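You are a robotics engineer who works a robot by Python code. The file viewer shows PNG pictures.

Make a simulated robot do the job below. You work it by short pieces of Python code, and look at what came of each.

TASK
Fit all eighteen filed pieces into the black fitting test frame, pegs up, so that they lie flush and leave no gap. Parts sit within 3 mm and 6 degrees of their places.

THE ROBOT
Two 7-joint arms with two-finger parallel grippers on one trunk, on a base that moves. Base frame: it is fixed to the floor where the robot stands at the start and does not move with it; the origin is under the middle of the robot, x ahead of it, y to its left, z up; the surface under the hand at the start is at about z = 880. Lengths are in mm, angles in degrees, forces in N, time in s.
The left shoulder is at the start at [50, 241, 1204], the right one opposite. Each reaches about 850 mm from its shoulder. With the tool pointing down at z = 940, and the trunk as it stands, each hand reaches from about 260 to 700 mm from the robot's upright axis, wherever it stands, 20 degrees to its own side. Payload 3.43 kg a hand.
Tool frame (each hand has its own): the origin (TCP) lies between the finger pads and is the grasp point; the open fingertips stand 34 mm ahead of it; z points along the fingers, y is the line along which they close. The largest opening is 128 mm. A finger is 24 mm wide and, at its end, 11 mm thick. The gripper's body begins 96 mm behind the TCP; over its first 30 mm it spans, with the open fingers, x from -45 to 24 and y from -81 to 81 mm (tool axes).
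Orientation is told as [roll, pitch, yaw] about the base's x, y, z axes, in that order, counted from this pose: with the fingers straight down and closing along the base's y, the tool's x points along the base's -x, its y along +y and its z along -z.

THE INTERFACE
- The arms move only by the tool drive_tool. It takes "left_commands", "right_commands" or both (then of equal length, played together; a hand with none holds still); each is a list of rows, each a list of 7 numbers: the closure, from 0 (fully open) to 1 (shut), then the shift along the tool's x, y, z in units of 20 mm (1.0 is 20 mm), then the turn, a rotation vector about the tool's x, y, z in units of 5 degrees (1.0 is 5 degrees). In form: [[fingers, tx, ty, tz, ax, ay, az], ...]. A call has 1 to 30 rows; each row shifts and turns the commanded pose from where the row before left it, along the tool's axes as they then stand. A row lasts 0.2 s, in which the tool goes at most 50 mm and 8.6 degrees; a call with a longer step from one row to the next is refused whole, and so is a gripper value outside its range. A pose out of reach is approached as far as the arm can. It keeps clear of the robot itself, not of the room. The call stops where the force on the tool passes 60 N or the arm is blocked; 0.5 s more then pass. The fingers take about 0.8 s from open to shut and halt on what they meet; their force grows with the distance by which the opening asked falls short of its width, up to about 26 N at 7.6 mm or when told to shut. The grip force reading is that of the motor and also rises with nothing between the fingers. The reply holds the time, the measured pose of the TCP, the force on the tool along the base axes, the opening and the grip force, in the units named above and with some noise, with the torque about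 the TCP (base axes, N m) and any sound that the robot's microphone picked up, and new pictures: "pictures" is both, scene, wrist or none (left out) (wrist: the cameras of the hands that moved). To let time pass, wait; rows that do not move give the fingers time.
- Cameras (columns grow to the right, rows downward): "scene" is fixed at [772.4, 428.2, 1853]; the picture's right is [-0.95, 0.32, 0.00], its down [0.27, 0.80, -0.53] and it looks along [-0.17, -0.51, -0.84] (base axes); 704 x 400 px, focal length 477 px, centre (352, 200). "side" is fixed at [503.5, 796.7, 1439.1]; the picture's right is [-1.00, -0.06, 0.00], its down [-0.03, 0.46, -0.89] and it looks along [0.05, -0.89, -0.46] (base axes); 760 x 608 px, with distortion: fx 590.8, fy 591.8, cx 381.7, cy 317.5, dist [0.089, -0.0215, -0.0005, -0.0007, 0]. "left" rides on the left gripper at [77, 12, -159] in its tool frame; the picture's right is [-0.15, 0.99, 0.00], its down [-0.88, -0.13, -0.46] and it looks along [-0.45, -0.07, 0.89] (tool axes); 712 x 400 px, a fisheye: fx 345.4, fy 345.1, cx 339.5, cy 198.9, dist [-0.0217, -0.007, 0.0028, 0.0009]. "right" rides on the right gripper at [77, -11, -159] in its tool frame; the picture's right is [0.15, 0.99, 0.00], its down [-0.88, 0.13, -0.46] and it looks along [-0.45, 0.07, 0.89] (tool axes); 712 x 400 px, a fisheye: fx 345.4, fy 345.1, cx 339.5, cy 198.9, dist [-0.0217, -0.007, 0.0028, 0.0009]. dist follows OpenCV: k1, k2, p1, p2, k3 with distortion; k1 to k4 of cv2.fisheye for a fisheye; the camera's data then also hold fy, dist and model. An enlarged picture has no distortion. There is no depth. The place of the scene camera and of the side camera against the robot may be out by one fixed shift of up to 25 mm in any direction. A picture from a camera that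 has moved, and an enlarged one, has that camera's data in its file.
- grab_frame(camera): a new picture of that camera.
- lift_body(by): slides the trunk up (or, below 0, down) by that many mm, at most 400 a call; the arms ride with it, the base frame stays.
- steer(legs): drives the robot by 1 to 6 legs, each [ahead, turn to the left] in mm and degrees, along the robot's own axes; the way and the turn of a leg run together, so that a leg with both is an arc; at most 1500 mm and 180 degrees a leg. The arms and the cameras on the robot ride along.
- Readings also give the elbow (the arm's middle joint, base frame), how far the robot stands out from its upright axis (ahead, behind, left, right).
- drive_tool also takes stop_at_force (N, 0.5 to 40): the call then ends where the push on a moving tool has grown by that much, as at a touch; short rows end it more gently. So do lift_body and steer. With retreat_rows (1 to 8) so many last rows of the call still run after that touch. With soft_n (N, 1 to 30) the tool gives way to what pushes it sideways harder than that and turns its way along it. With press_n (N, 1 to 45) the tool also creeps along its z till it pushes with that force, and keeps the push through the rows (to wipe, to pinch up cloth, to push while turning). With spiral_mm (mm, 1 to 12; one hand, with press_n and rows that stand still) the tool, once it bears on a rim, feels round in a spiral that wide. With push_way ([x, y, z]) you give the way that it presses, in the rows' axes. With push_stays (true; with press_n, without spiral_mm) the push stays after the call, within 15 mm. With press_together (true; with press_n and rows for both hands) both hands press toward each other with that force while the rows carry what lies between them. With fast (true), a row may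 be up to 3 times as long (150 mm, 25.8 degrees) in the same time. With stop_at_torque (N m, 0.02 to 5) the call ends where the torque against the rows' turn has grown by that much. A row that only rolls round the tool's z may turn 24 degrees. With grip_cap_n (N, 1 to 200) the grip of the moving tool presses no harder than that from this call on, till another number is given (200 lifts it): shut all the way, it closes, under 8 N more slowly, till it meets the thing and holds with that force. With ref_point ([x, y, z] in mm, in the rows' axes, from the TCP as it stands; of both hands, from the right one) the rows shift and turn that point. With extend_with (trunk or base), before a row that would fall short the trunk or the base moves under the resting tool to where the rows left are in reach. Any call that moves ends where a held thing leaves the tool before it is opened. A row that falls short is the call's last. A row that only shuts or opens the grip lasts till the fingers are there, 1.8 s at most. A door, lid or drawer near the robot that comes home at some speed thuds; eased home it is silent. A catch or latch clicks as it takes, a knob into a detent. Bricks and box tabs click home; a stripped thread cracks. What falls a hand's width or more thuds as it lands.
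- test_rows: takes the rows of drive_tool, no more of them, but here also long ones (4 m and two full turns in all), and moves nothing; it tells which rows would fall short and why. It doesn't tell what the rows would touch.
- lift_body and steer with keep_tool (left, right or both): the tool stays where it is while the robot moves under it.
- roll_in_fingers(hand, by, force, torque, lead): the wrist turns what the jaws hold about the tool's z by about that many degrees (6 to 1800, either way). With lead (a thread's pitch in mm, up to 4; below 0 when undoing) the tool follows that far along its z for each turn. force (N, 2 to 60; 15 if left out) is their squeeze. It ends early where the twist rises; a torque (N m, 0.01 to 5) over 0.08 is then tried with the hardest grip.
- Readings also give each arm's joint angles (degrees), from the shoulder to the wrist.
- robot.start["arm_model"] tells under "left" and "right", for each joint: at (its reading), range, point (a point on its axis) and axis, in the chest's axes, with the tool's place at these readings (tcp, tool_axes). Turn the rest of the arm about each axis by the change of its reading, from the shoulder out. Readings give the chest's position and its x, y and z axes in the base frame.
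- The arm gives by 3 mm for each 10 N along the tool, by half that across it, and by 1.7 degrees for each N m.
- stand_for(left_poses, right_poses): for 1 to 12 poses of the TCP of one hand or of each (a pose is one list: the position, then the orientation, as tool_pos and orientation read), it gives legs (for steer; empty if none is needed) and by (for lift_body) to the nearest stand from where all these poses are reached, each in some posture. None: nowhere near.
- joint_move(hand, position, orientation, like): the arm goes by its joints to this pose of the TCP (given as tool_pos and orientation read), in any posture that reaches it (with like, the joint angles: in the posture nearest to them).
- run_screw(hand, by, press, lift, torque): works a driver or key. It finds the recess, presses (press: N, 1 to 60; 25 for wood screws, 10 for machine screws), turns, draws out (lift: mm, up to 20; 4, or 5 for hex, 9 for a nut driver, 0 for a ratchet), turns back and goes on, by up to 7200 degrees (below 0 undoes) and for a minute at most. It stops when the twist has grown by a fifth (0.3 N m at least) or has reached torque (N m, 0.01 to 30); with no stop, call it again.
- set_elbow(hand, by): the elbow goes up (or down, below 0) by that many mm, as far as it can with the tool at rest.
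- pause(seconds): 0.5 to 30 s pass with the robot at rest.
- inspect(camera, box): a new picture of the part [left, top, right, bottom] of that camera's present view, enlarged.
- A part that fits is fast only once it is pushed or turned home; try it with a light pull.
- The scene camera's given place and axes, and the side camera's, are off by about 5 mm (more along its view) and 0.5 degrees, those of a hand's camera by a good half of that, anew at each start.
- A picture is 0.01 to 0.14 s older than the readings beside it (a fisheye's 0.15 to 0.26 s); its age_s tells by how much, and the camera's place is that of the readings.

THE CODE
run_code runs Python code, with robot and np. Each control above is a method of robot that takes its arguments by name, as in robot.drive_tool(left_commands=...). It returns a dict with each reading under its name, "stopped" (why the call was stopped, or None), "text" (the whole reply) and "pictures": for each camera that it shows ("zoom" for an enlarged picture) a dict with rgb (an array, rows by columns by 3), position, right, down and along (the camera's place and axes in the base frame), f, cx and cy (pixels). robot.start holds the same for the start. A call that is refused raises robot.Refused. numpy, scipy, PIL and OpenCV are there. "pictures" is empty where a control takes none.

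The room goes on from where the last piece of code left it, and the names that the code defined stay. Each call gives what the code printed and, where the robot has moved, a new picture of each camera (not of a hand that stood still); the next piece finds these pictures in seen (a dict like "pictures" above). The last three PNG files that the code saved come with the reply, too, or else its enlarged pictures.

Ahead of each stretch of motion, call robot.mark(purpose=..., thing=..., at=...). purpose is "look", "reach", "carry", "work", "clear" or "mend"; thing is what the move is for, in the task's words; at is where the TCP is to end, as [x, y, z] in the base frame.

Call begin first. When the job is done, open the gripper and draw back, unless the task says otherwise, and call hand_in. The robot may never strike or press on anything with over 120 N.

Request:
begin()

```text
The code runs in /workdir/runs/start0.
t: 0.0
left_tool_pos: [433.6, 80.6, 1184.9]
left_orientation: [0.0, 0.0, 0.1]
left_wrist_force: [-0.6, -0.9, -0.2]
left_ft_torque: [0.01, 0.01, 0.01]
left_opening: 127.9
left_gripper_force: 0.1
left_joint angles: [124.8, 22.7, -97.1, 87.4, 121.7, -98.0, 65.1]
left_elbow: [293.6, 340.0, 1370.9]
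right_tool_pos: [277.4, -249.5, 1117.2]
right_orientation: [0.0, -0.1, 0.0]
right_wrist_force: [-1.0, -0.3, -0.2]
right_ft_torque: [-0.01, 0.0, -0.01]
right_opening: 127.8
right_gripper_force: 0.0
right_joint angles: [-13.3, 122.3, 41.2, 134.7, 129.1, -84.0, 58.2]
right_elbow: [105.8, -494.3, 1370.6]
trunk travel left (down, up): [-375.0, 26.0]
robot x, y, heading: [-0.3, -1.4, -0.0]
stands out: [478.0, 280.0, 406.0, 566.0]
chest position: [0.4, 0.4, 1204.1]
chest axes: [[1.0, 0.0, 0.0], [0.0, 1.0, 0.0], [0.0, 0.0, 1.0]]
at 0 s; pictures: scene, right, left, side
```

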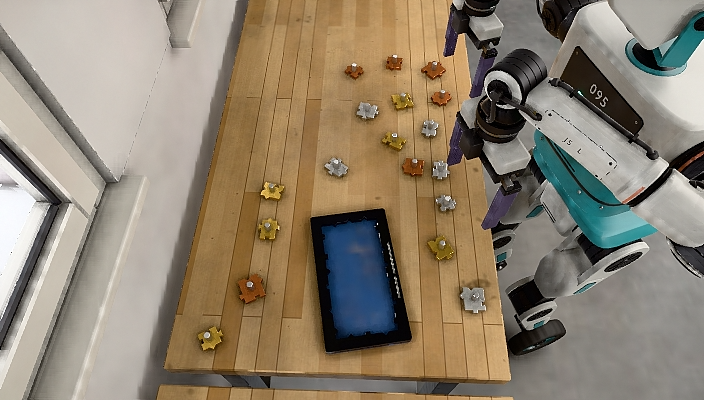

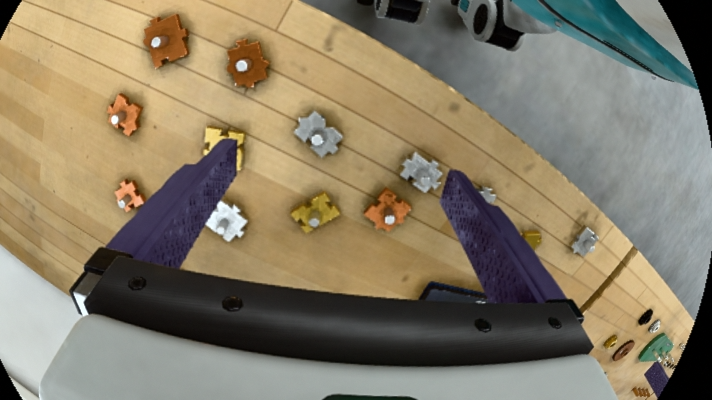

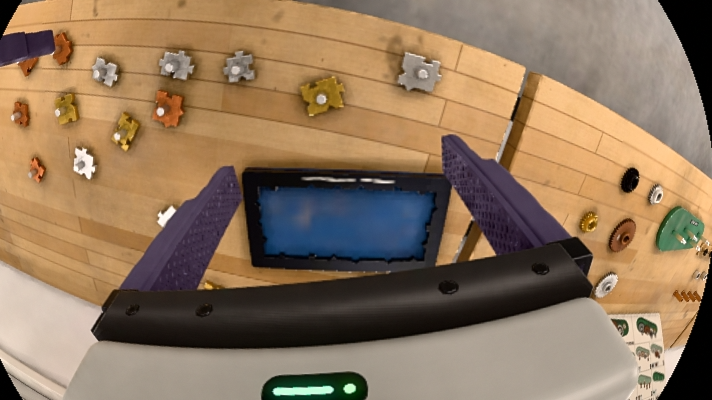

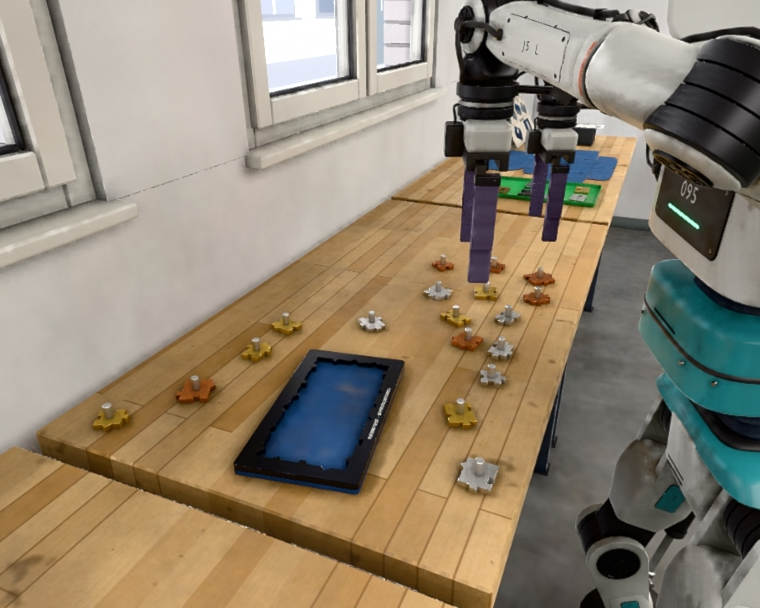

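```python
import numpy as np, cv2, os
from PIL import Image
print(robot.start.keys())
for k,v in robot.start['pictures'].items():
    print(k, {a:(b if a!='rgb' else b.shape) for a,b in v.items()})
print(robot.start['arm_model'])
r=robot.inspect(camera='scene', box=[290,195,430,365])
z=r['pictures']['zoom']; print({a:(b if a!='rgb' else b.shape) for a,b in z.items()})
print(r['text'])
print(os.getcwd(), os.listdir('.'))
```

```text
dict_keys(['stopped', 'text', 't', 'left_tool_pos', 'left_orientation', 'left_wrist_force', 'left_ft_torque', 'left_opening', 'left_gripper_force', 'left_joint angles', 'left_elbow', 'right_tool_pos', 'right_orientation', 'right_wrist_force', 'right_ft_torque', 'right_opening', 'right_gripper_force', 'right_joint angles', 'right_elbow', 'trunk travel left (down, up)', 'robot x, y, heading', 'stands out', 'chest position', 'chest axes', 'pictures', 'arm_model'])
scene {'position': array([ 772.4,  428.2, 1853. ]), 'right': array([-0.9475,  0.3198,  0.    ]), 'down': array([ 0.2702,  0.8007, -0.5347]), 'along': array([-0.171 , -0.5066, -0.845 ]), 'f': 477.2, 'cx': 352.0, 'cy': 200.0, 'age_s': 0.046, 'rgb': (400, 704, 3)}
right {'position': array([ 198.3, -261.4, 1275.5]), 'right': array([-1.440e-01,  9.896e-01, -7.000e-04]), 'down': array([0.8808, 0.1285, 0.4558]), 'along': array([ 0.4512,  0.065 , -0.89  ]), 'f': 345.4, 'cx': 339.5, 'cy': 198.9, 'fy': 345.1, 'dist': array([-0.0217, -0.007 ,  0.0028,  0.0009]), 'model': 'fisheye', 'age_s': 0.191, 'rgb': (400, 712, 3)}
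left {'position': array([ 355.1,   92.7, 1344.1]), 'right': array([ 1.443e-01,  9.895e-01, -5.000e-04]), 'down': array([ 0.8812, -0.1283,  0.4549]), 'along': array([ 0.4502, -0.0662, -0.8905]), 'f': 345.4, 'cx': 339.5, 'cy': 198.9, 'fy': 345.1, 'dist': array([-0.0217, -0.007 ,  0.0028,  0.0009]), 'model': 'fisheye', 'age_s': 0.185, 'rgb': (400, 712, 3)}
side {'position': array([ 503.5,  796.7, 1439.1]), 'right': array([-0.9983, -0.0585,  0.    ]), 'down': array([-0.027 ,  0.4611, -0.8869]), 'along': array([ 0.0519, -0.8854, -0.4619]), 'f': 590.8, 'cx': 381.7, 'cy': 317.5, 'fy': 591.8, 'dist': array([ 0.089 , -0.0215, -0.0005, -0.0007,  0.    ]), 'model': 'radial', 'age_s': 0.073, 'rgb': (608, 760, 3)}
{'left': {'at': [124.8, 22.72, -97.09, 87.44, 121.7, -98.04, 65.07], 'range': [[-66.0, 170.0], [-23.0, 147.0], [-147.0, 147.0], [2.0, 144.0], [-164.0, 164.0], [-115.0, 115.0], [-172.0, 172.0]], 'point': [[50.0, 176.7, 0.0], [50.0, 241.1, 0.0], [120.4, 277.1, 49.0], [292.5, 342.6, 165.5], [347.5, 265.0, 189.5], [432.9, 82.0, 218.2], [433.0, 81.9, 163.2]], 'axis': [[0.0, -1.0, 0.0], [-0.5707, 0.0, 0.8212], [-0.7575, -0.3862, -0.5264], [0.5271, 0.1139, -0.8421], [-0.4187, 0.8971, -0.1407], [-0.9061, -0.423, -0.0004], [-0.0007, 0.0007, 1.0]], 'slides': [False, False, False, False, False, False, False], 'tcp': [433.1, 81.8, -17.8], 'tool_axes': [[-1.0, -0.0015, -0.0007], [-0.0015, 1.0, -0.0007], [0.0007, -0.0007, -1.0]]}, 'right': {'at': [-13.32, 122.26, 41.17, 134.72, 129.13, -84.0, 58.24], 'range': [[-66.0, 170.0], [-23.0, 147.0], [-147.0, 147.0], [2.0, 144.0], [-164.0, 164.0], [-115.0, 115.0], [-172.0, 172.0]], 'point': [[50.0, -176.8, 0.0], [50.0, -241.2, 0.0], [61.4, -319.8, 48.3], [105.3, -496.3, 168.4], [169.6, -422.2, 171.0], [276.7, -249.9, 149.8], [276.8, -249.9, 94.8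]], 'axis': [[0.0, -1.0, 0.0], [-0.9731, 0.0, 0.2304], [0.123, -0.8456, 0.5194], [-0.4939, 0.4018, 0.7711], [0.5251, 0.8447, -0.1039], [0.8493, -0.5279, 0.0006], [0.0008, 0.0002, -1.0]], 'slides': [False, False, False, False, False, False, False], 'tcp': [276.9, -249.9, -86.2], 'tool_axes': [[-1.0, 0.0018, -0.0008], [0.0018, 1.0, 0.0002], [0.0008, 0.0002, -1.0]]}}
{'position': array([ 772.4,  428.2, 1853. ]), 'right': array([-0.9475,  0.3198,  0.    ]), 'down': array([ 0.2702,  0.8007, -0.5347]), 'along': array([-0.171 , -0.5066, -0.845 ]), 'f': 1122.7, 'cx': 333.2, 'cy': 11.8, 'age_s': 0.046, 'rgb': (400, 704, 3)}
2.35 times; it has an f, cx and cy of its own
/workdir/runs/start0 ['now.json', '.link', '.new', '.mark', '.shown', 'printed.txt', 'pics']
at 0 s; pictures: 002_zoom.png
```

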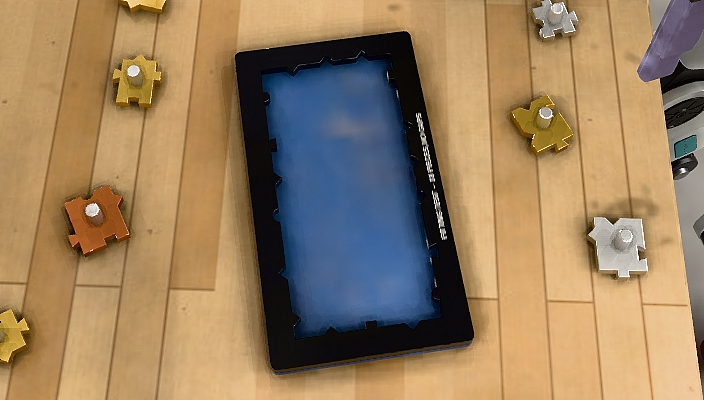

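```python
def proj(cam,P):
    P=np.asarray(P,float); sh=P.shape[:-1]; P=P.reshape(-1,3)
    d=P-cam['position']; x=d@cam['right']; y=d@cam['down']; z=d@cam['along']
    m=cam.get('model'); fx=cam['f']; fy=cam.get('fy',fx)
    if m=='fisheye':
        r=np.hypot(x,y); th=np.arctan2(r,z); k=cam['dist']
        td=th*(1+k[0]*th**2+k[1]*th**4+k[2]*th**6+k[3]*th**8)
        s=td/np.maximum(r,1e-9); a=x*s;b=y*s
    elif m=='radial':
        a=x/z;b=y/z;k1,k2,p1,p2,k3=cam['dist'];r2=a*a+b*b
        s=1+k1*r2+k2*r2**2+k3*r2**3
        a,b=a*s+2*p1*a*b+p2*(r2+2*a*a), b*s+p1*(r2+2*b*b)+2*p2*a*b
    else: a=x/z;b=y/z
    return np.stack([fx*a+cam['cx'],fy*b+cam['cy']],-1).reshape(sh+(2,))
def ray(cam,uv):
    uv=np.asarray(uv,float); sh=uv.shape[:-1]; uv=uv.reshape(-1,2)
    m=cam.get('model'); fx=cam['f']; fy=cam.get('fy',fx)
    a=(uv[:,0]-cam['cx'])/fx; b=(uv[:,1]-cam['cy'])/fy
    if m=='fisheye':
        td=np.hypot(a,b); th=td.copy(); k=cam['dist']
        for i in range(12): th=td/(1+k[0]*th**2+k[1]*th**4+k[2]*th**6+k[3]*th**8)
        s=np.sin(th)/np.maximum(td,1e-9); x=a*s;y=b*s;z=np.cos(th)
    elif m=='radial':
        x=a.copy();y=b.copy();k1,k2,p1,p2,k3=cam['dist']
        for i in range(15):
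            r2=x*x+y*y;s=1+k1*r2+k2*r2**2+k3*r2**3
            x,y=(a-2*p1*x*y-p2*(r2+2*x*x))/s,(b-p1*(r2+2*y*y)-2*p2*x*y)/s
        z=np.ones_like(x)
    else: x=a;y=b;z=np.ones_like(a)
    d=x[:,None]*cam['right']+y[:,None]*cam['down']+z[:,None]*cam['along']
    d/=np.linalg.norm(d,axis=1)[:,None]
    return d.reshape(sh+(3,))
def onz(cam,uv,z):
    d=ray(cam,uv); t=(z-cam['position'][2])/d[...,2]
    return cam['position']+d*t[...,None]
def save(name,img):
    Image.fromarray(np.clip(img,0,255).astype(np.uint8)).save(name)
S0=robot.start['pictures']
r=robot.inspect(camera='scene', box=[302,200,419,266]); za=r['pictures']['zoom']; print(r['text'])
r=robot.inspect(camera='scene', box=[302,290,419,356]); zb=r['pictures']['zoom']
r=robot.inspect(camera='side', box=[225,335,415,500]); zc=r['pictures']['zoom']; print(r['text'],zc['rgb'].shape)
```

```text
6.02 times; it has an f, cx and cy of its own
3.71 times; it has an f, cx and cy of its own (607, 760, 3)
at 0 s; pictures: 003_zoom.png, 004_zoom.png, 005_zoom.png
```

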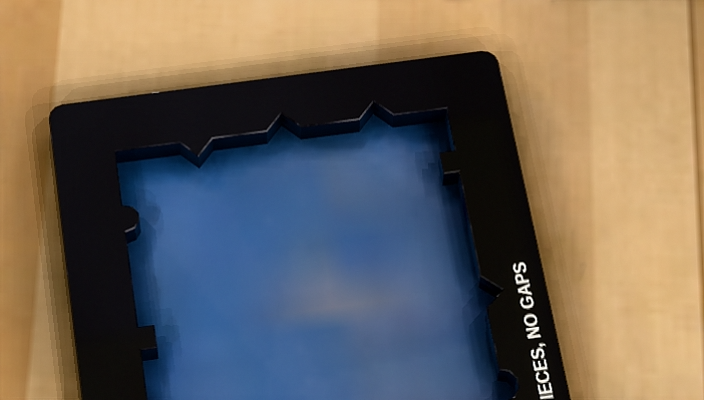

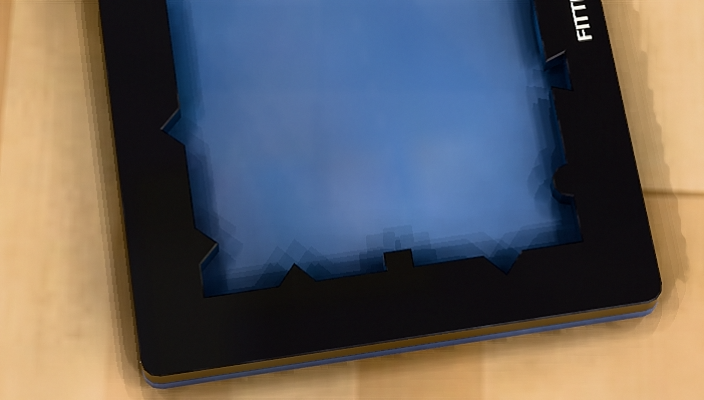

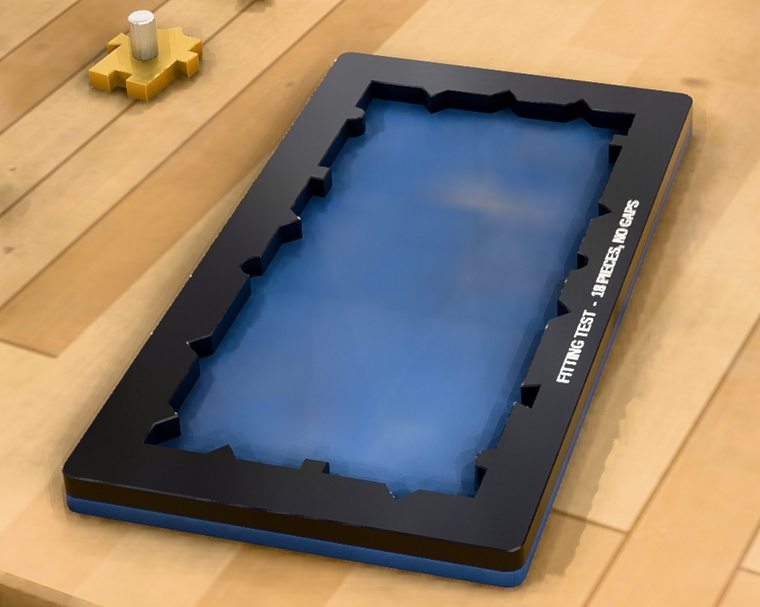

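```python
px=[(354,71),(394,62),(433,70),(441,98),(402,101),(367,111),(429,128),(394,141),(413,167),(440,170),(336,168),(445,203),(441,248),(473,298),(272,190),(268,229),(252,289),(210,338)]
P0=[onz(S0['scene'],p,888) for p in px]
for i,p in enumerate(P0): print(i,p.round(0))
def zoom_at(camname,cam,P,fac=6):
    H,W=cam['rgb'].shape[:2]
    u,v=proj(cam,P); w=W/fac/2;h=H/fac/2
    u=np.clip(u,w,W-w); v=np.clip(v,h,H-h)
    return robot.inspect(camera=camname,box=[float(u-w),float(v-h),float(u+w),float(v+h)])['pictures']['zoom']
ZS=[zoom_at('scene',S0['scene'],p) for p in P0]
ZD=[zoom_at('side',S0['side'],p) for p in P0]
def rect(cam,c,z,half=40,res=0.25,ang=0,halfy=None):
    # top view: image up = +x base, image left = +y base (ang rotates)
    hy=half if halfy is None else halfy
    a=np.arange(-hy,hy,res)+res/2; b=np.arange(-half,half,res)+res/2
    U,V=np.meshgrid(a,b)
    lx=-V; ly=-U; ca,sa=np.cos(np.radians(ang)),np.sin(np.radians(ang))
    P=np.stack([c[0]+ca*lx-sa*ly,c[1]+sa*lx+ca*ly,np.full_like(U,z)],-1)
    uv=proj(cam,P).astype(np.float32)
    return cv2.remap(np.ascontiguousarray(cam['rgb']),uv[...,0],uv[...,1],cv2.INTER_CUBIC)
def sheet(ims,cols,labels=None):
    h,w=ims[0].shape[:2]; rows=(len(ims)+cols-1)//cols
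    o=np.zeros((rows*h,cols*w,3),np.uint8)
    for i,im in enumerate(ims):
        im=im.copy(); cv2.putText(im,str(i if labels is None else labels[i]),(4,20),cv2.FONT_HERSHEY_SIMPLEX,0.7,(255,0,0),2)
        o[i//cols*h:i//cols*h+h,i%cols*w:i%cols*w+w]=im
    return o
save('a.png',sheet([rect(z,p,888) for z,p in zip(ZS[:9],P0[:9])],3))
save('b.png',sheet([rect(z,p,888) for z,p in zip(ZS[9:],P0[9:])],3,range(9,18)))
save('c.png',sheet([rect(z,p,888,res=0.4) for z,p in zip(ZD,P0)],6))
```

```text
0 [ 431. -566.  888.]
1 [ 308. -564.  888.]
2 [ 213. -497.  888.]
3 [ 237. -388.  888.]
4 [ 343. -412.  888.]
5 [ 447. -408.  888.]
6 [ 312. -299.  888.]
7 [ 416. -287.  888.]
8 [ 401. -194.  888.]
9 [ 341. -164.  888.]
10 [ 585. -253.  888.]
11 [370. -71. 888.]
12 [428.  35. 888.]
13 [413. 164. 888.]
14 [ 752. -240.  888.]
15 [ 786. -137.  888.]
16 [852.  -5. 888.]
17 [955.  71. 888.]
at 0 s; pictures: a.png, b.png, c.png
```

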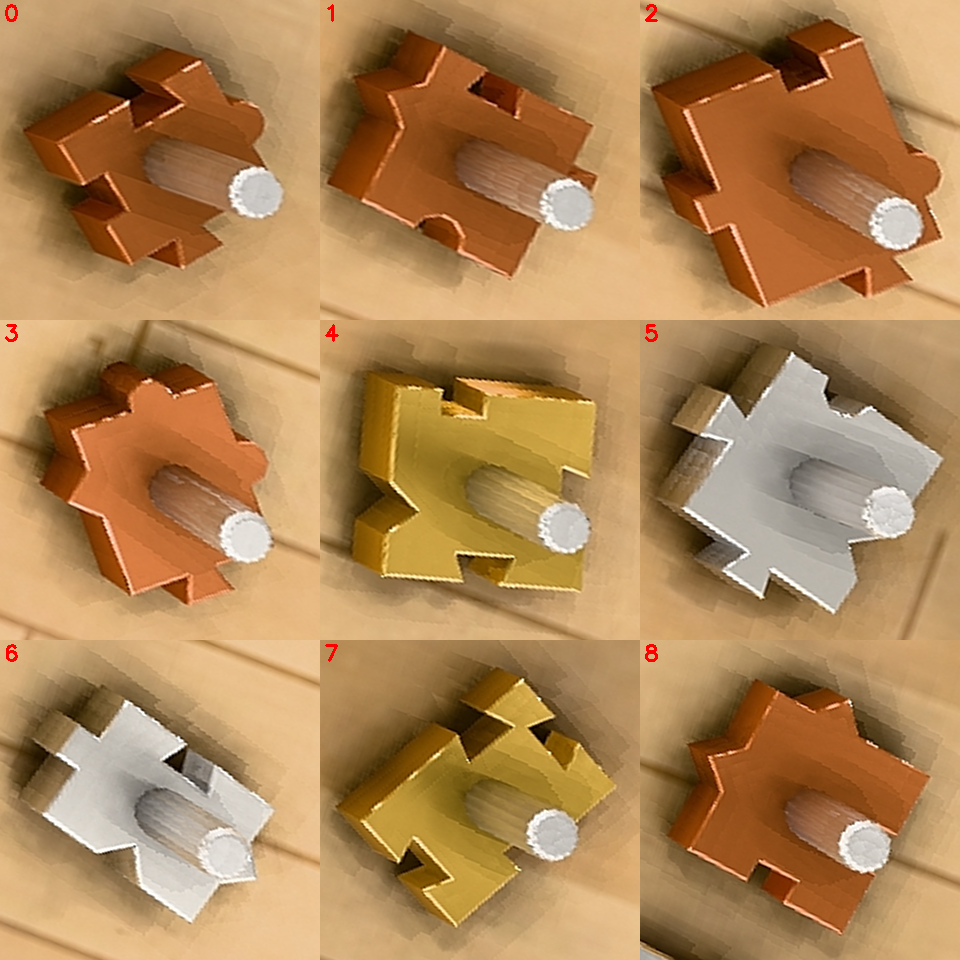

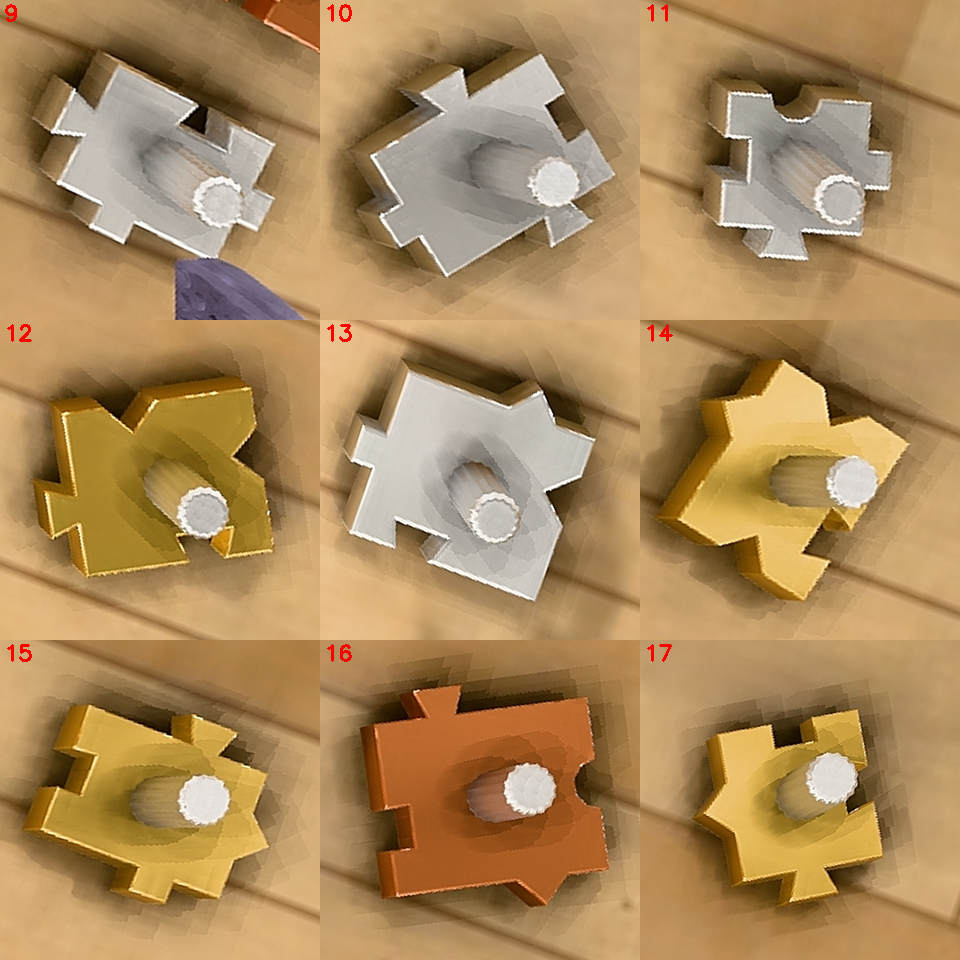

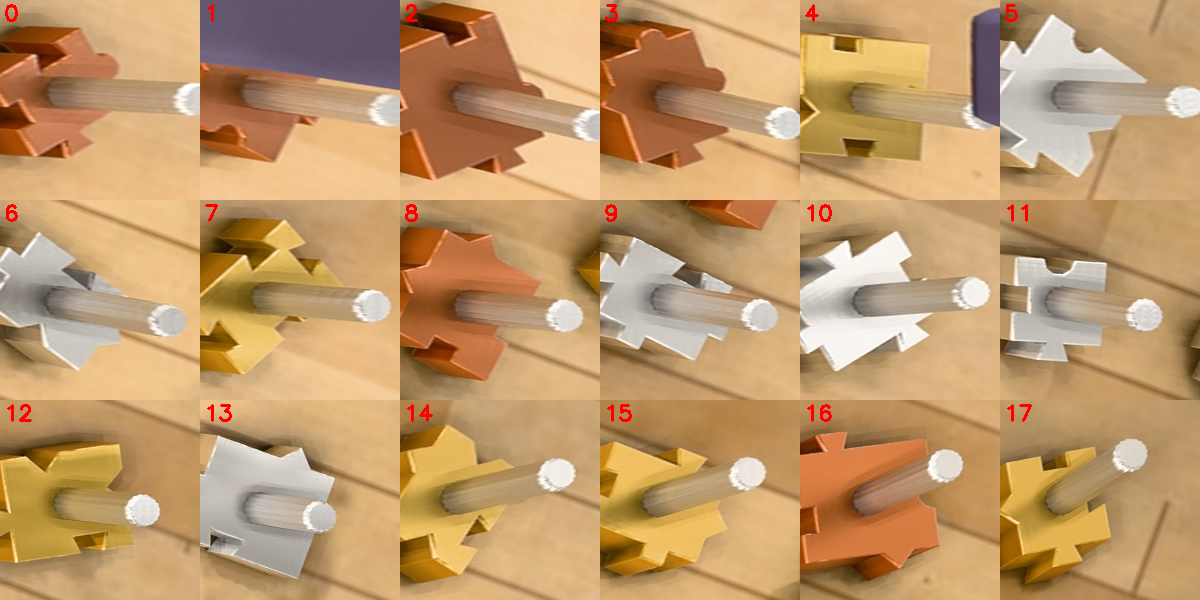

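```python
ZR={};ZL={}
for i,p in enumerate(P0):
    for nm,D in (('right',ZR),('left',ZL)):
        u,v=proj(S0[nm],p)
        if 10<u<700 and 10<v<290:
            D[i]=zoom_at(nm,S0[nm],p)
print(list(ZR),list(ZL))
z=ZR[2];print({a:(b if a!='rgb' else b.shape) for a,b in z.items()})
save('a.png',sheet([rect(z,P0[i],888,res=0.3) for i,z in ZR.items()],5,list(ZR)))
save('b.png',sheet([rect(z,P0[i],888,res=0.3) for i,z in ZL.items()],5,list(ZL)))
```

```text
[0, 1, 2, 3, 4, 5, 6, 7, 8, 9, 11, 12, 13] [0, 1, 2, 3, 4, 5, 6, 7, 8, 9, 10, 11, 12, 13]
{'position': array([ 198.3, -261.4, 1275.5]), 'right': array([-1.440e-01,  9.896e-01, -7.000e-04]), 'down': array([0.8808, 0.1285, 0.4558]), 'along': array([ 0.4512,  0.065 , -0.89  ]), 'f': 1080.5, 'cx': 1180.6, 'cy': 1027.6, 'age_s': 0.191, 'rgb': (712, 712, 3)}
at 0 s; pictures: a.png, b.png
```

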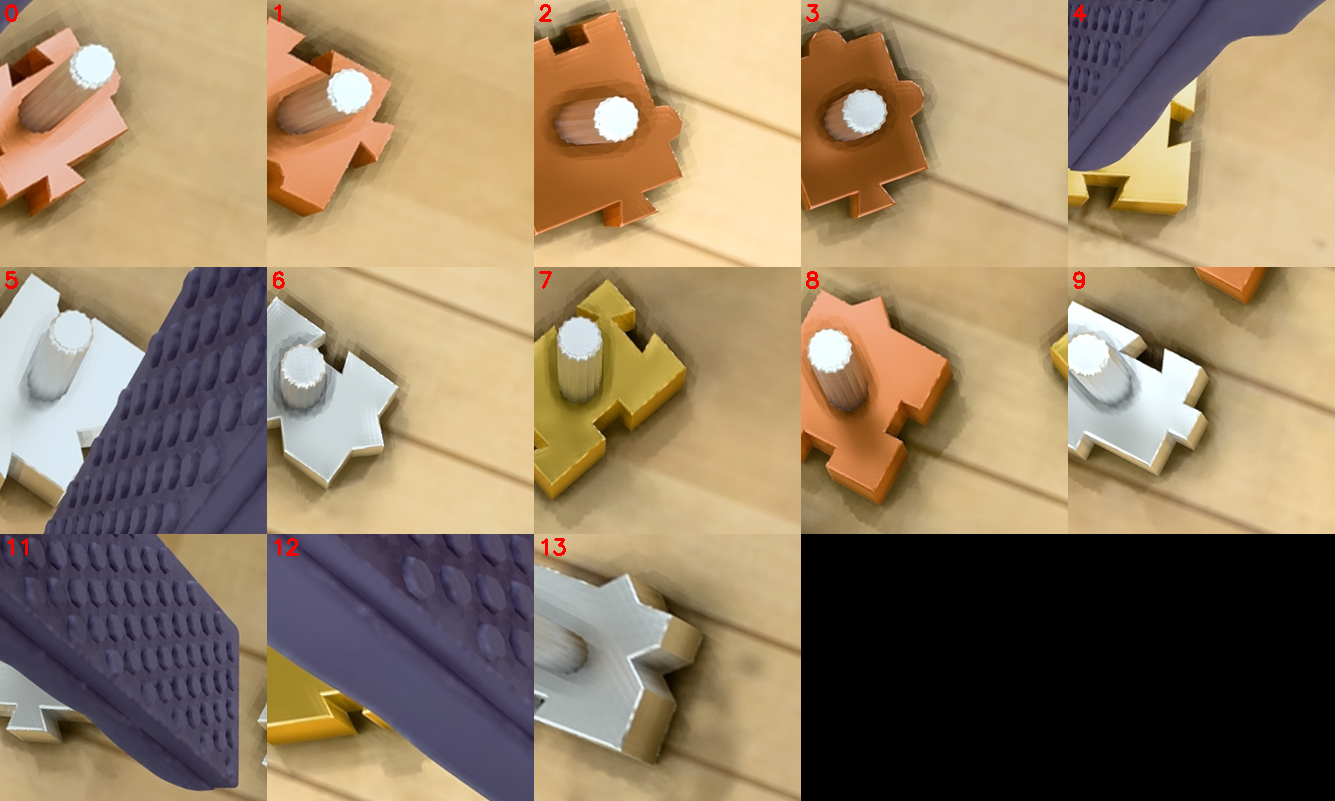

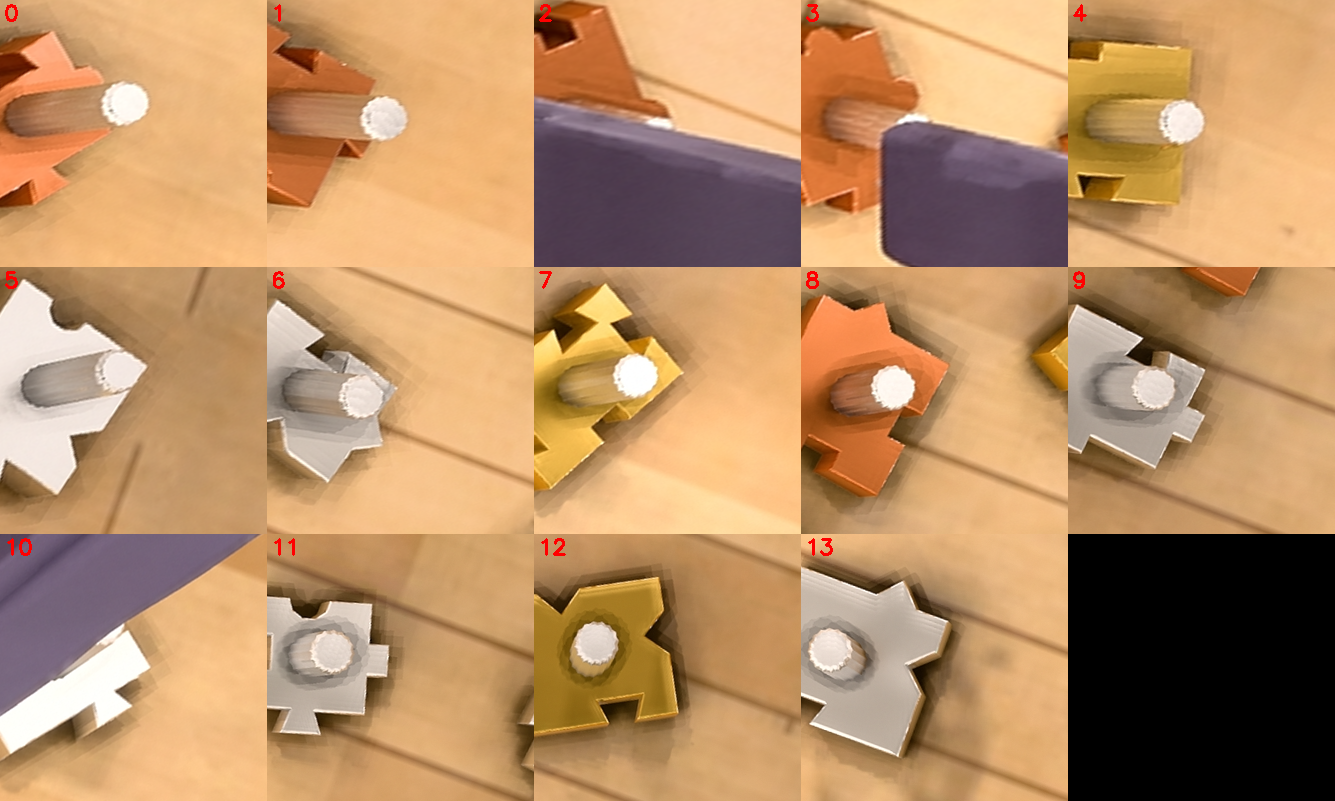

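```python
from scipy.optimize import least_squares, minimize
from scipy.spatial.transform import Rotation as Rot
from scipy import ndimage as ndi
g_sc={0:(256,192),1:(247,204),2:(256,222),3:(246,218),4:(243,208),5:(248,192),6:(224,213),7:(232,194),8:(224,206),9:(219,201),10:(233,181),11:(199,200),12:(203,192),13:(173,197),14:(212,161),15:(204,159),16:(210,148),17:(192,137)}
g_sd={0:(190,99),1:(186,108),2:(190,124),3:(183,122),5:(183,101),6:(168,121),7:(172,105),8:(164,115),9:(159,115),10:(171,93),11:(144,114),12:(142,110),13:(118,116),14:(156,74),15:(147,73),16:(145,66),17:(129,54)}
g_r={0:(92,66),1:(82,91),2:(81,118),3:(63,111),5:(71,64),6:(36,99),7:(45,72),8:(29,84),9:(22,88)}
g_l={0:(125,103),1:(116,118),4:(113,122),5:(117,104),6:(94,129),7:(101,109),8:(92,120),9:(85,121),11:(65,117),12:(62,109),13:(28,116)}
def fitpeg(cam,P,show=None,R0=6.3):
    res=0.1; im=rect(cam,P,P[2],half=12,res=res).astype(np.float32)
    g=ndi.gaussian_filter(im[...,2]*0.7+im[...,1]*0.3,2.0)
    th=np.linspace(0,2*np.pi,96,endpoint=False)
    def sc(x):
        c=119.5+x[:2]/res
        f=lambda r: ndi.map_coordinates(g,[c[1]+r/res*np.sin(th),c[0]+r/res*np.cos(th)],order=1,mode='nearest')
        d=f(x[2]-0.5)-f(x[2]+0.5)
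        return -np.mean(np.sign(d)*np.sqrt(np.abs(d)+4))
    best=min((minimize(sc,[a,b,R0],method='Nelder-Mead',options=dict(initial_simplex=np.array([a,b,R0])+np.vstack([np.zeros(3),np.eye(3)*0.3]),xatol=0.01,fatol=1e-3)) for a in(-.5,.5) for b in(-.5,.5)),key=lambda r:r.fun)
    x=best.x; Q=np.array([P[0]-x[1],P[1]-x[0],P[2]])
    if show is not None:
        o=im.astype(np.uint8).copy(); cv2.circle(o,(int(round((119.5+x[0]/res)*16)),int(round((119.5+x[1]/res)*16))),int(x[2]/res*16),(255,0,0),1,cv2.LINE_AA,4); show.append(cv2.resize(o,(120,120),interpolation=cv2.INTER_AREA))
    return Q,x[2]
OBS=[];sh=[]
for nm,G,Z,res in(('scene',g_sc,ZS,.25),('side',g_sd,ZD,.4),('right',g_r,ZR,.3),('left',g_l,ZL,.3)):
    rr=[]
    for i,(u,v) in G.items():
        P=np.array([P0[i][0]+40-v*res,P0[i][1]+40-u*res,888])
        Q,R=fitpeg(Z[i],P,sh); rr.append(R)
        d=Q-Z[i]['position']; OBS.append((nm,i,d/np.linalg.norm(d)))
    print(nm,np.round(rr,2))
save('a.png',sheet(sh,10))
names=['scene','side','right','left']
def ba_res(x):
    cams={n:(x[6*k:6*k+3],Rot.from_rotvec(np.radians(x[6*k+3:6*k+6]))) for k,n in enumerate(names)}
    sft=x[24:27]; zt=x[27]; XY=x[28:].reshape(-1,2); r=[]
    for nm,i,d in OBS:
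        dp,R=cams[nm]; o=S0[nm]['position']+dp+(sft if nm in('scene','side') else 0)
        dd=R.apply(d); v=np.r_[XY[i],zt]-o
        r+=list(np.cross(v,dd)/0.2)
    for k,n in enumerate(names):
        s=(5,0.5) if k<2 else (2.5,0.3)
        r+=list(x[6*k:6*k+3]/s[0])+list(x[6*k+3:6*k+6]/s[1])
    r+=list(sft/15)
    return np.array(r)
x0=np.r_[np.zeros(27),912,np.array(P0)[:,:2].ravel()]
sol=least_squares(ba_res,x0,loss='soft_l1'); x=sol.x
print(x[:24].reshape(4,6).round(2),x[24:28].round(1)); print(x[28:].reshape(-1,2).round(1))
e=np.linalg.norm(sol.fun[:3*len(OBS)].reshape(-1,3),axis=1)*.2; print(e.round(2))
```

```text
scene [6.41 6.44 6.5  6.34 6.33 6.31 6.02 6.35 6.43 6.15 6.16 6.23 6.32 6.05
 6.31 6.27 6.37 6.27]
side [6.75 6.7  6.56 6.86 6.77 6.63 6.72 6.7  6.65 6.72 6.63 6.57 6.4  6.79
 6.74 6.73 6.7 ]
right [6.62 6.58 6.64 6.56 5.6  6.41 6.49 6.51 6.17]
left [6.59 6.57 6.48 6.46 6.26 6.42 6.38 6.18 6.12 6.32 6.19]
[[-3.39  3.59  0.47  0.65 -0.14 -0.08]
 [ 4.23 -2.33 -0.05  0.18  0.01 -0.3 ]
 [ 0.88 -0.53 -1.93  0.05  0.    0.09]
 [-1.01  0.32  1.73 -0.11 -0.1  -0.03]] [  4.    8.2   3.9 911.9]
[[ 435.2 -534. ]
 [ 313.4 -529.6]
 [ 217.2 -467. ]
 [ 241.5 -360.3]
 [ 346.8 -383.4]
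 [ 451.1 -381. ]
 [ 314.7 -269.3]
 [ 419.6 -260.8]
 [ 402.4 -169.3]
 [ 345.  -138.6]
 [ 586.6 -228.5]
 [ 373.2  -44.5]
 [ 431.4   57.3]
 [ 414.8  190.1]
 [ 753.8 -211.2]
 [ 787.5 -110.5]
 [ 854.9   15.9]
 [ 958.2   93.9]]
[0.08 0.06 0.09 0.08 0.03 0.1  0.16 0.05 0.01 0.05 0.03 0.12 0.03 0.03
 0.03 0.03 0.03 0.02 0.04 0.05 0.15 0.2  0.22 0.01 0.06 0.09 0.08 0.03
 0.04 0.05 0.1  0.05 0.04 0.04 0.02 0.11 0.04 0.02 0.07 0.34 0.13 0.16
 0.06 0.05 0.04 0.04 0.04 0.12 0.15 0.05 0.04 0.1  0.13 0.01 0.09]
at 0 s; pictures: a.png
```

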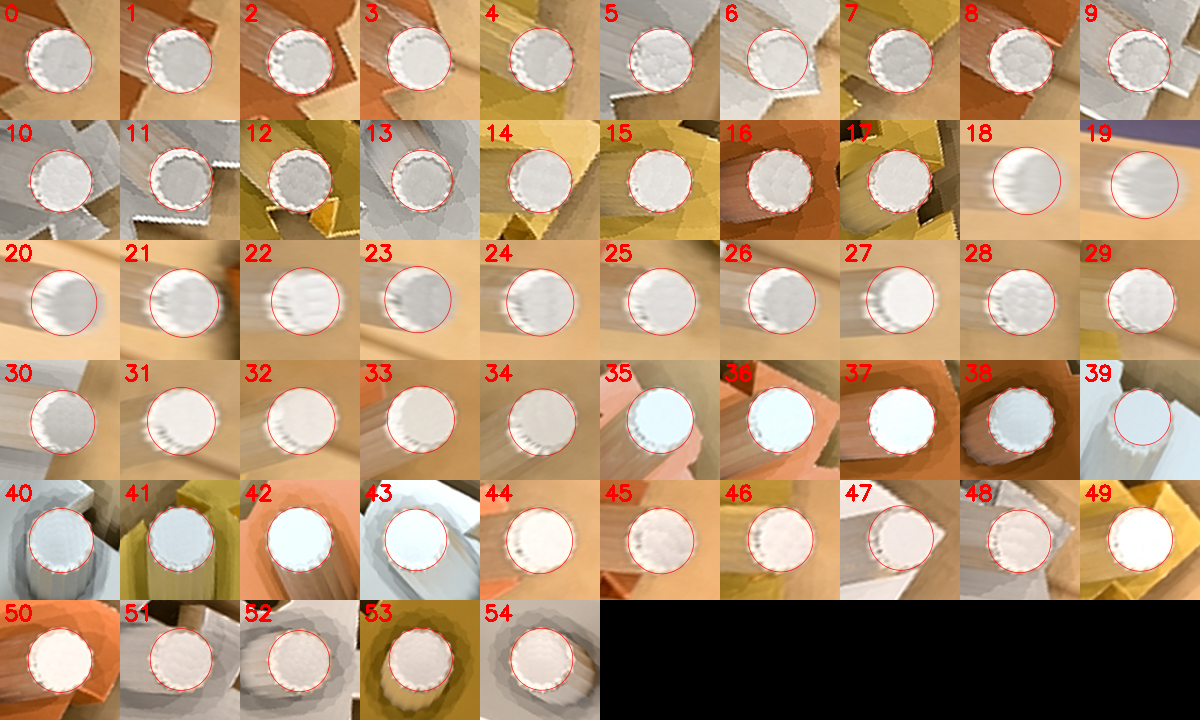

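```python
CORR={n:(x[6*k:6*k+3]+(x[24:27] if k<2 else 0),Rot.from_rotvec(np.radians(x[6*k+3:6*k+6]))) for k,n in enumerate(names)}
PEG=x[28:].reshape(-1,2).copy(); ZPEG=x[27]
def fix(cam,nm):
    c=dict(cam); dp,R=CORR[nm]; c['position']=cam['position']+dp
    for k in('right','down','along'): c[k]=R.apply(cam[k])
    return c
C0={n:fix(S0[n],n) for n in names}
V={i:{} for i in range(18)}
for i in range(18):
    p=np.r_[PEG[i],893]
    for nm in names:
        u,v=proj(C0[nm],p)
        if nm in('right','left') and not(10<u<700 and 10<v<290): continue
        V[i][nm]=fix(zoom_at(nm,C0[nm],p),nm)
# height of the piece tops by edge agreement
def edge(im):
    g=im.astype(np.float32); g=cv2.GaussianBlur(g,(0,0),1.0)
    return np.sqrt((cv2.Sobel(g,cv2.CV_32F,1,0)**2+cv2.Sobel(g,cv2.CV_32F,0,1)**2).sum(-1))
for i,a,b in((13,'scene','side'),(12,'side','left'),(8,'side','right'),(7,'scene','right'),(16,'scene','side')):
    zs=np.arange(878,896,0.5); s=[]
    for z in zs:
        A=edge(rect(V[i][a],PEG[i],z,35));B=edge(rect(V[i][b],PEG[i],z,35)); s.append(np.corrcoef(A.ravel(),B.ravel())[0,1])
    print(i,zs[np.argmax(s)],np.round(s,2))
# frame mosaics
def mosaic(nm,c,z,half,halfy,res,ang,step=55):
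    out=None;wsum=None
    ca,sa=np.cos(np.radians(ang)),np.sin(np.radians(ang)); cams=[]
    for lx in np.linspace(-half+step/2,half-step/2,int(np.ceil(2*half/step))):
        for ly in np.linspace(-halfy+step/2,halfy-step/2,int(np.ceil(2*halfy/step))):
            cams.append(fix(zoom_at(nm,C0[nm],np.array([c[0]+ca*lx-sa*ly,c[1]+sa*lx+ca*ly,z])),nm))
    return cams
def blend(cams,c,z,half,halfy,res,ang):
    out=0;ws=0
    for cam in cams:
        H,W=cam['rgb'].shape[:2]
        w=np.outer(np.hanning(H),np.hanning(W)).astype(np.float32)**2
        wc=dict(cam);wc['rgb']=w
        ww=np.maximum(rect(wc,c,z,half,res,ang,halfy),0)[...,None]
        out=out+ww*rect(cam,c,z,half,res,ang,halfy);ws=ws+ww
    return out/np.maximum(ws,1e-9)
co=np.array([onz(fix(za,'scene'),(116,151),894),onz(fix(za,'scene'),(447,108),894),onz(fix(zb,'scene'),(583,241),894),onz(fix(zb,'scene'),(204,297),894)])
print(co.round(1), [np.linalg.norm(co[k]-co[k-1]).round(1) for k in range(4)])
FC=co.mean(0); d=co[0]-co[1]+co[3]-co[2]; FA=np.degrees(np.arctan2(d[1],d[0])); print(FC,FA)
FS=mosaic('scene',FC,894,90,150,.25,FA,70); FD=mosaic('side',FC,894,90,150,.25,FA,90)
gam=lambda im:255*(np.clip(im,0,255)/255)**0.55
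save('a.png',gam(blend(FS,FC,894,90,150,.2,FA))); save('b.png',gam(blend(FD,FC,894,90,150,.2,FA)))
```

```text
13 890.5 [0.07 0.06 0.05 0.05 0.05 0.06 0.07 0.07 0.07 0.06 0.06 0.05 0.05 0.06
 0.06 0.07 0.08 0.1  0.13 0.15 0.16 0.17 0.2  0.26 0.4  0.55 0.54 0.41
 0.28 0.2  0.17 0.13 0.09 0.05 0.03 0.02]
12 890.5 [0.04 0.05 0.05 0.05 0.06 0.06 0.07 0.08 0.07 0.07 0.07 0.08 0.1  0.11
 0.12 0.11 0.1  0.09 0.11 0.13 0.14 0.16 0.21 0.32 0.47 0.55 0.4  0.29
 0.19 0.14 0.13 0.11 0.09 0.08 0.06 0.05]
8 890.5 [0.05 0.05 0.06 0.08 0.09 0.1  0.1  0.09 0.08 0.09 0.08 0.07 0.07 0.06
 0.06 0.07 0.06 0.07 0.08 0.09 0.1  0.11 0.12 0.14 0.25 0.35 0.26 0.14
 0.11 0.1  0.07 0.04 0.03 0.03 0.01 0.  ]
7 890.5 [0.04 0.04 0.06 0.08 0.1  0.11 0.12 0.13 0.13 0.13 0.12 0.12 0.14 0.17
 0.19 0.22 0.23 0.24 0.24 0.25 0.27 0.27 0.26 0.27 0.3  0.43 0.4  0.31
 0.23 0.19 0.16 0.14 0.14 0.13 0.12 0.08]
16 890.5 [0.03 0.03 0.04 0.04 0.05 0.05 0.06 0.06 0.06 0.06 0.06 0.05 0.05 0.04
 0.03 0.02 0.02 0.02 0.02 0.03 0.05 0.09 0.17 0.3  0.44 0.45 0.42 0.35
 0.23 0.15 0.1  0.07 0.04 0.03 0.03 0.03]
[[669.3 -81.3 894. ]
 [543.  -58.5 894. ]
 [590.2 201.7 894. ]
 [717.1 178.6 894. ]] [np.float64(264.2), np.float64(128.3), np.float64(264.4), np.float64(129.0)]
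[629.90620634  60.09240728 894.        ] -10.275140296224116
at 0 s; pictures: a.png, b.png
```

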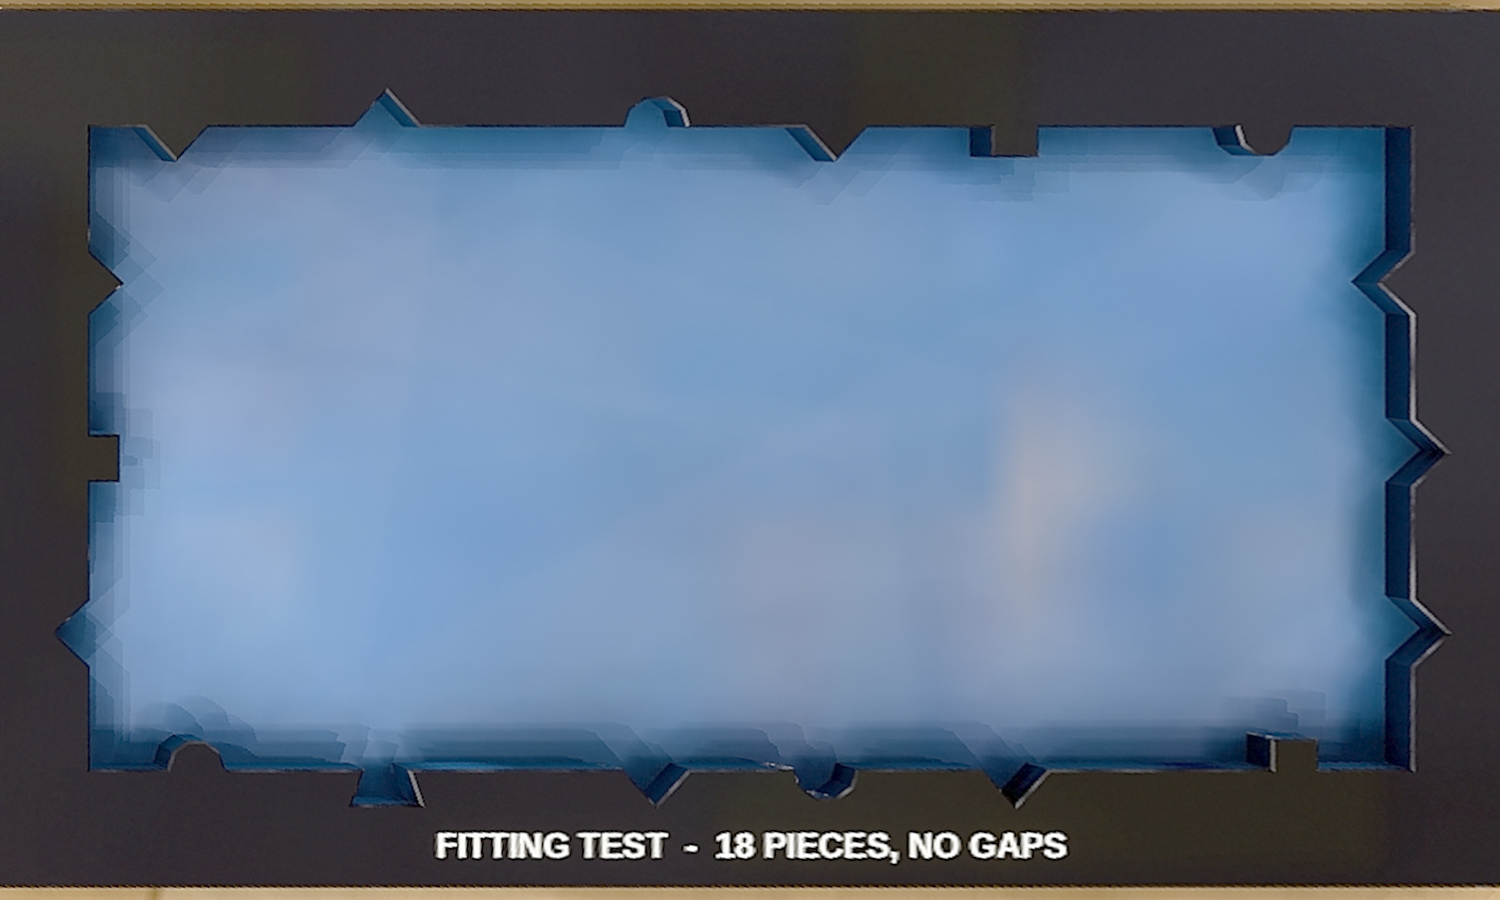

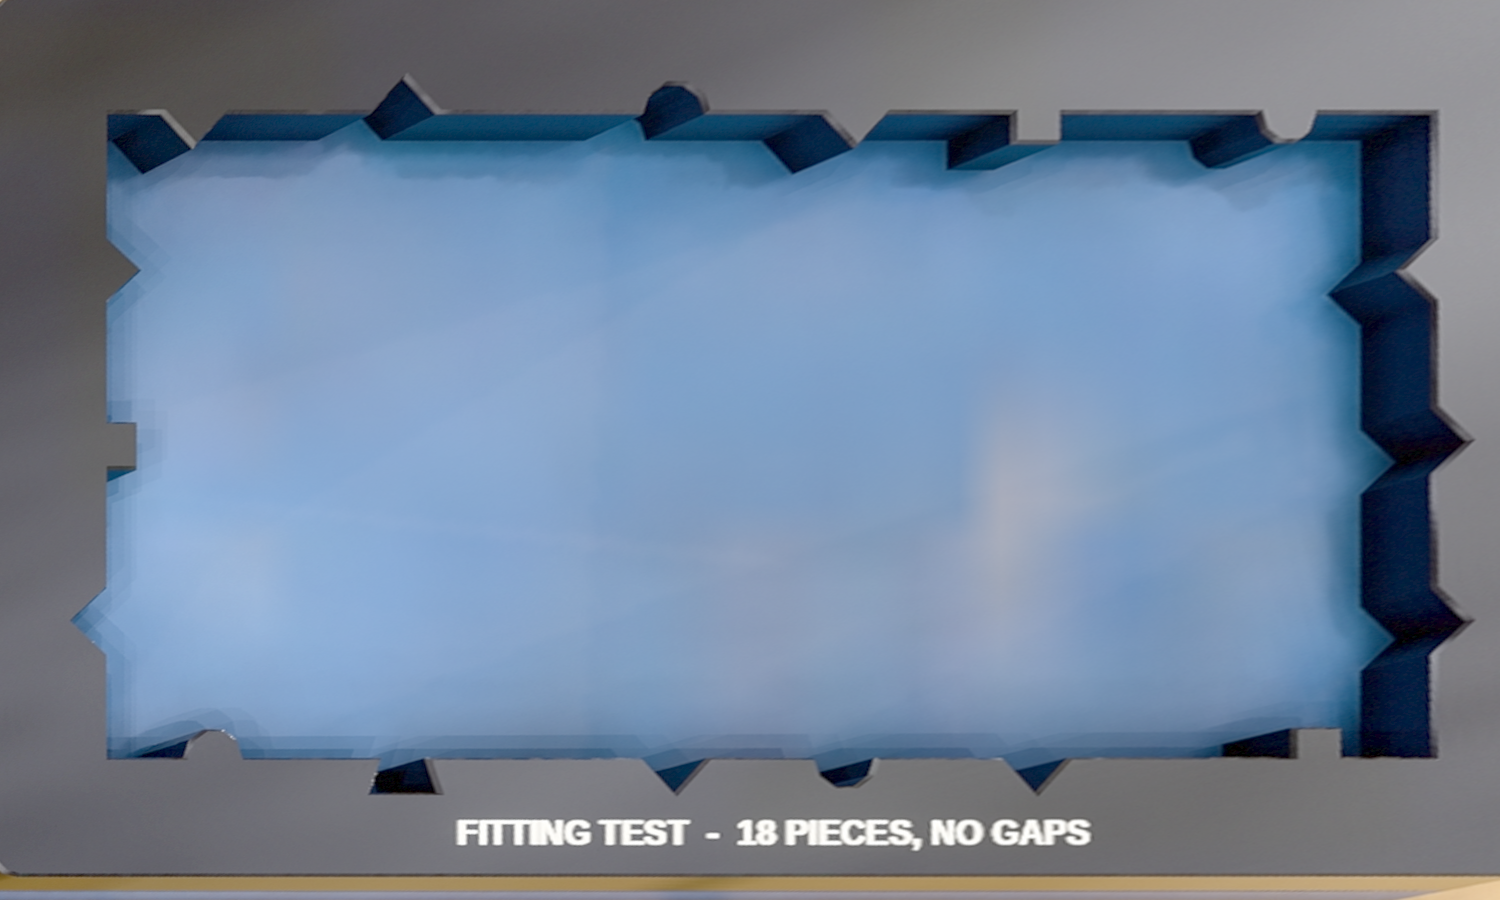

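```python
ZT=890.6
ga={0:26,1:-26,2:19,3:17,4:-3,5:-33,6:-36,7:42,8:-23,9:-24,10:32,11:-2,12:8,13:-21,14:-43,15:-18,16:7,17:10}
ANG={}
for i in range(18):
    best=[]
    for a in np.arange(ga[i]-6,ga[i]+6,0.25):
        im=rect(V[i]['scene'],PEG[i],ZT,32,0.25,a).astype(np.float32); im=cv2.GaussianBlur(im,(0,0),1)
        gx=cv2.Sobel(im,cv2.CV_32F,1,0);gy=cv2.Sobel(im,cv2.CV_32F,0,1)
        best.append(((gx.mean(0)**2).sum()+(gy.mean(1)**2).sum(),a))
    ANG[i]=max(best)[1]
print(ANG)
def grid(im,half,res):
    im=im.copy(); n=im.shape[0]
    for m in range(-30,31,5):
        p=int(round((half+m)/res)); L=10 if m%10==0 else 5
        c=(0,0,255) if m==0 else (0,0,0)
        cv2.line(im,(p,n-L),(p,n),c,1);cv2.line(im,(0,p),(L,p),c,1)
    return im
def pair(i):
    alt={0:'right',1:'right',2:'right',3:'right',4:'left',5:'left',6:'right',7:'right',8:'right',9:'right',10:'side',11:'left',12:'left',13:'left'}.get(i,'side')
    return [grid(rect(V[i][n],PEG[i],ZT,35,0.2,ANG[i]),35,0.2) for n in('scene',alt)]
for f,ids in(('a',range(0,6)),('b',range(6,12)),('c',range(12,18))):
    save(f+'.png',sheet(sum([pair(i) for i in ids],[]),4,[i for i in ids for _ in(0,1)]))
```

```text
{0: np.float64(30.25), 1: np.float64(-27.75), 2: np.float64(21.75), 3: np.float64(19.5), 4: np.float64(-4.5), 5: np.float64(-35.0), 6: np.float64(-36.25), 7: np.float64(41.25), 8: np.float64(-29.0), 9: np.float64(-27.25), 10: np.float64(31.25), 11: np.float64(-4.0), 12: np.float64(8.0), 13: np.float64(-20.5), 14: np.float64(-37.25), 15: np.float64(-21.5), 16: np.float64(7.25), 17: np.float64(10.0)}
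at 0 s; pictures: a.png, b.png, c.png
```

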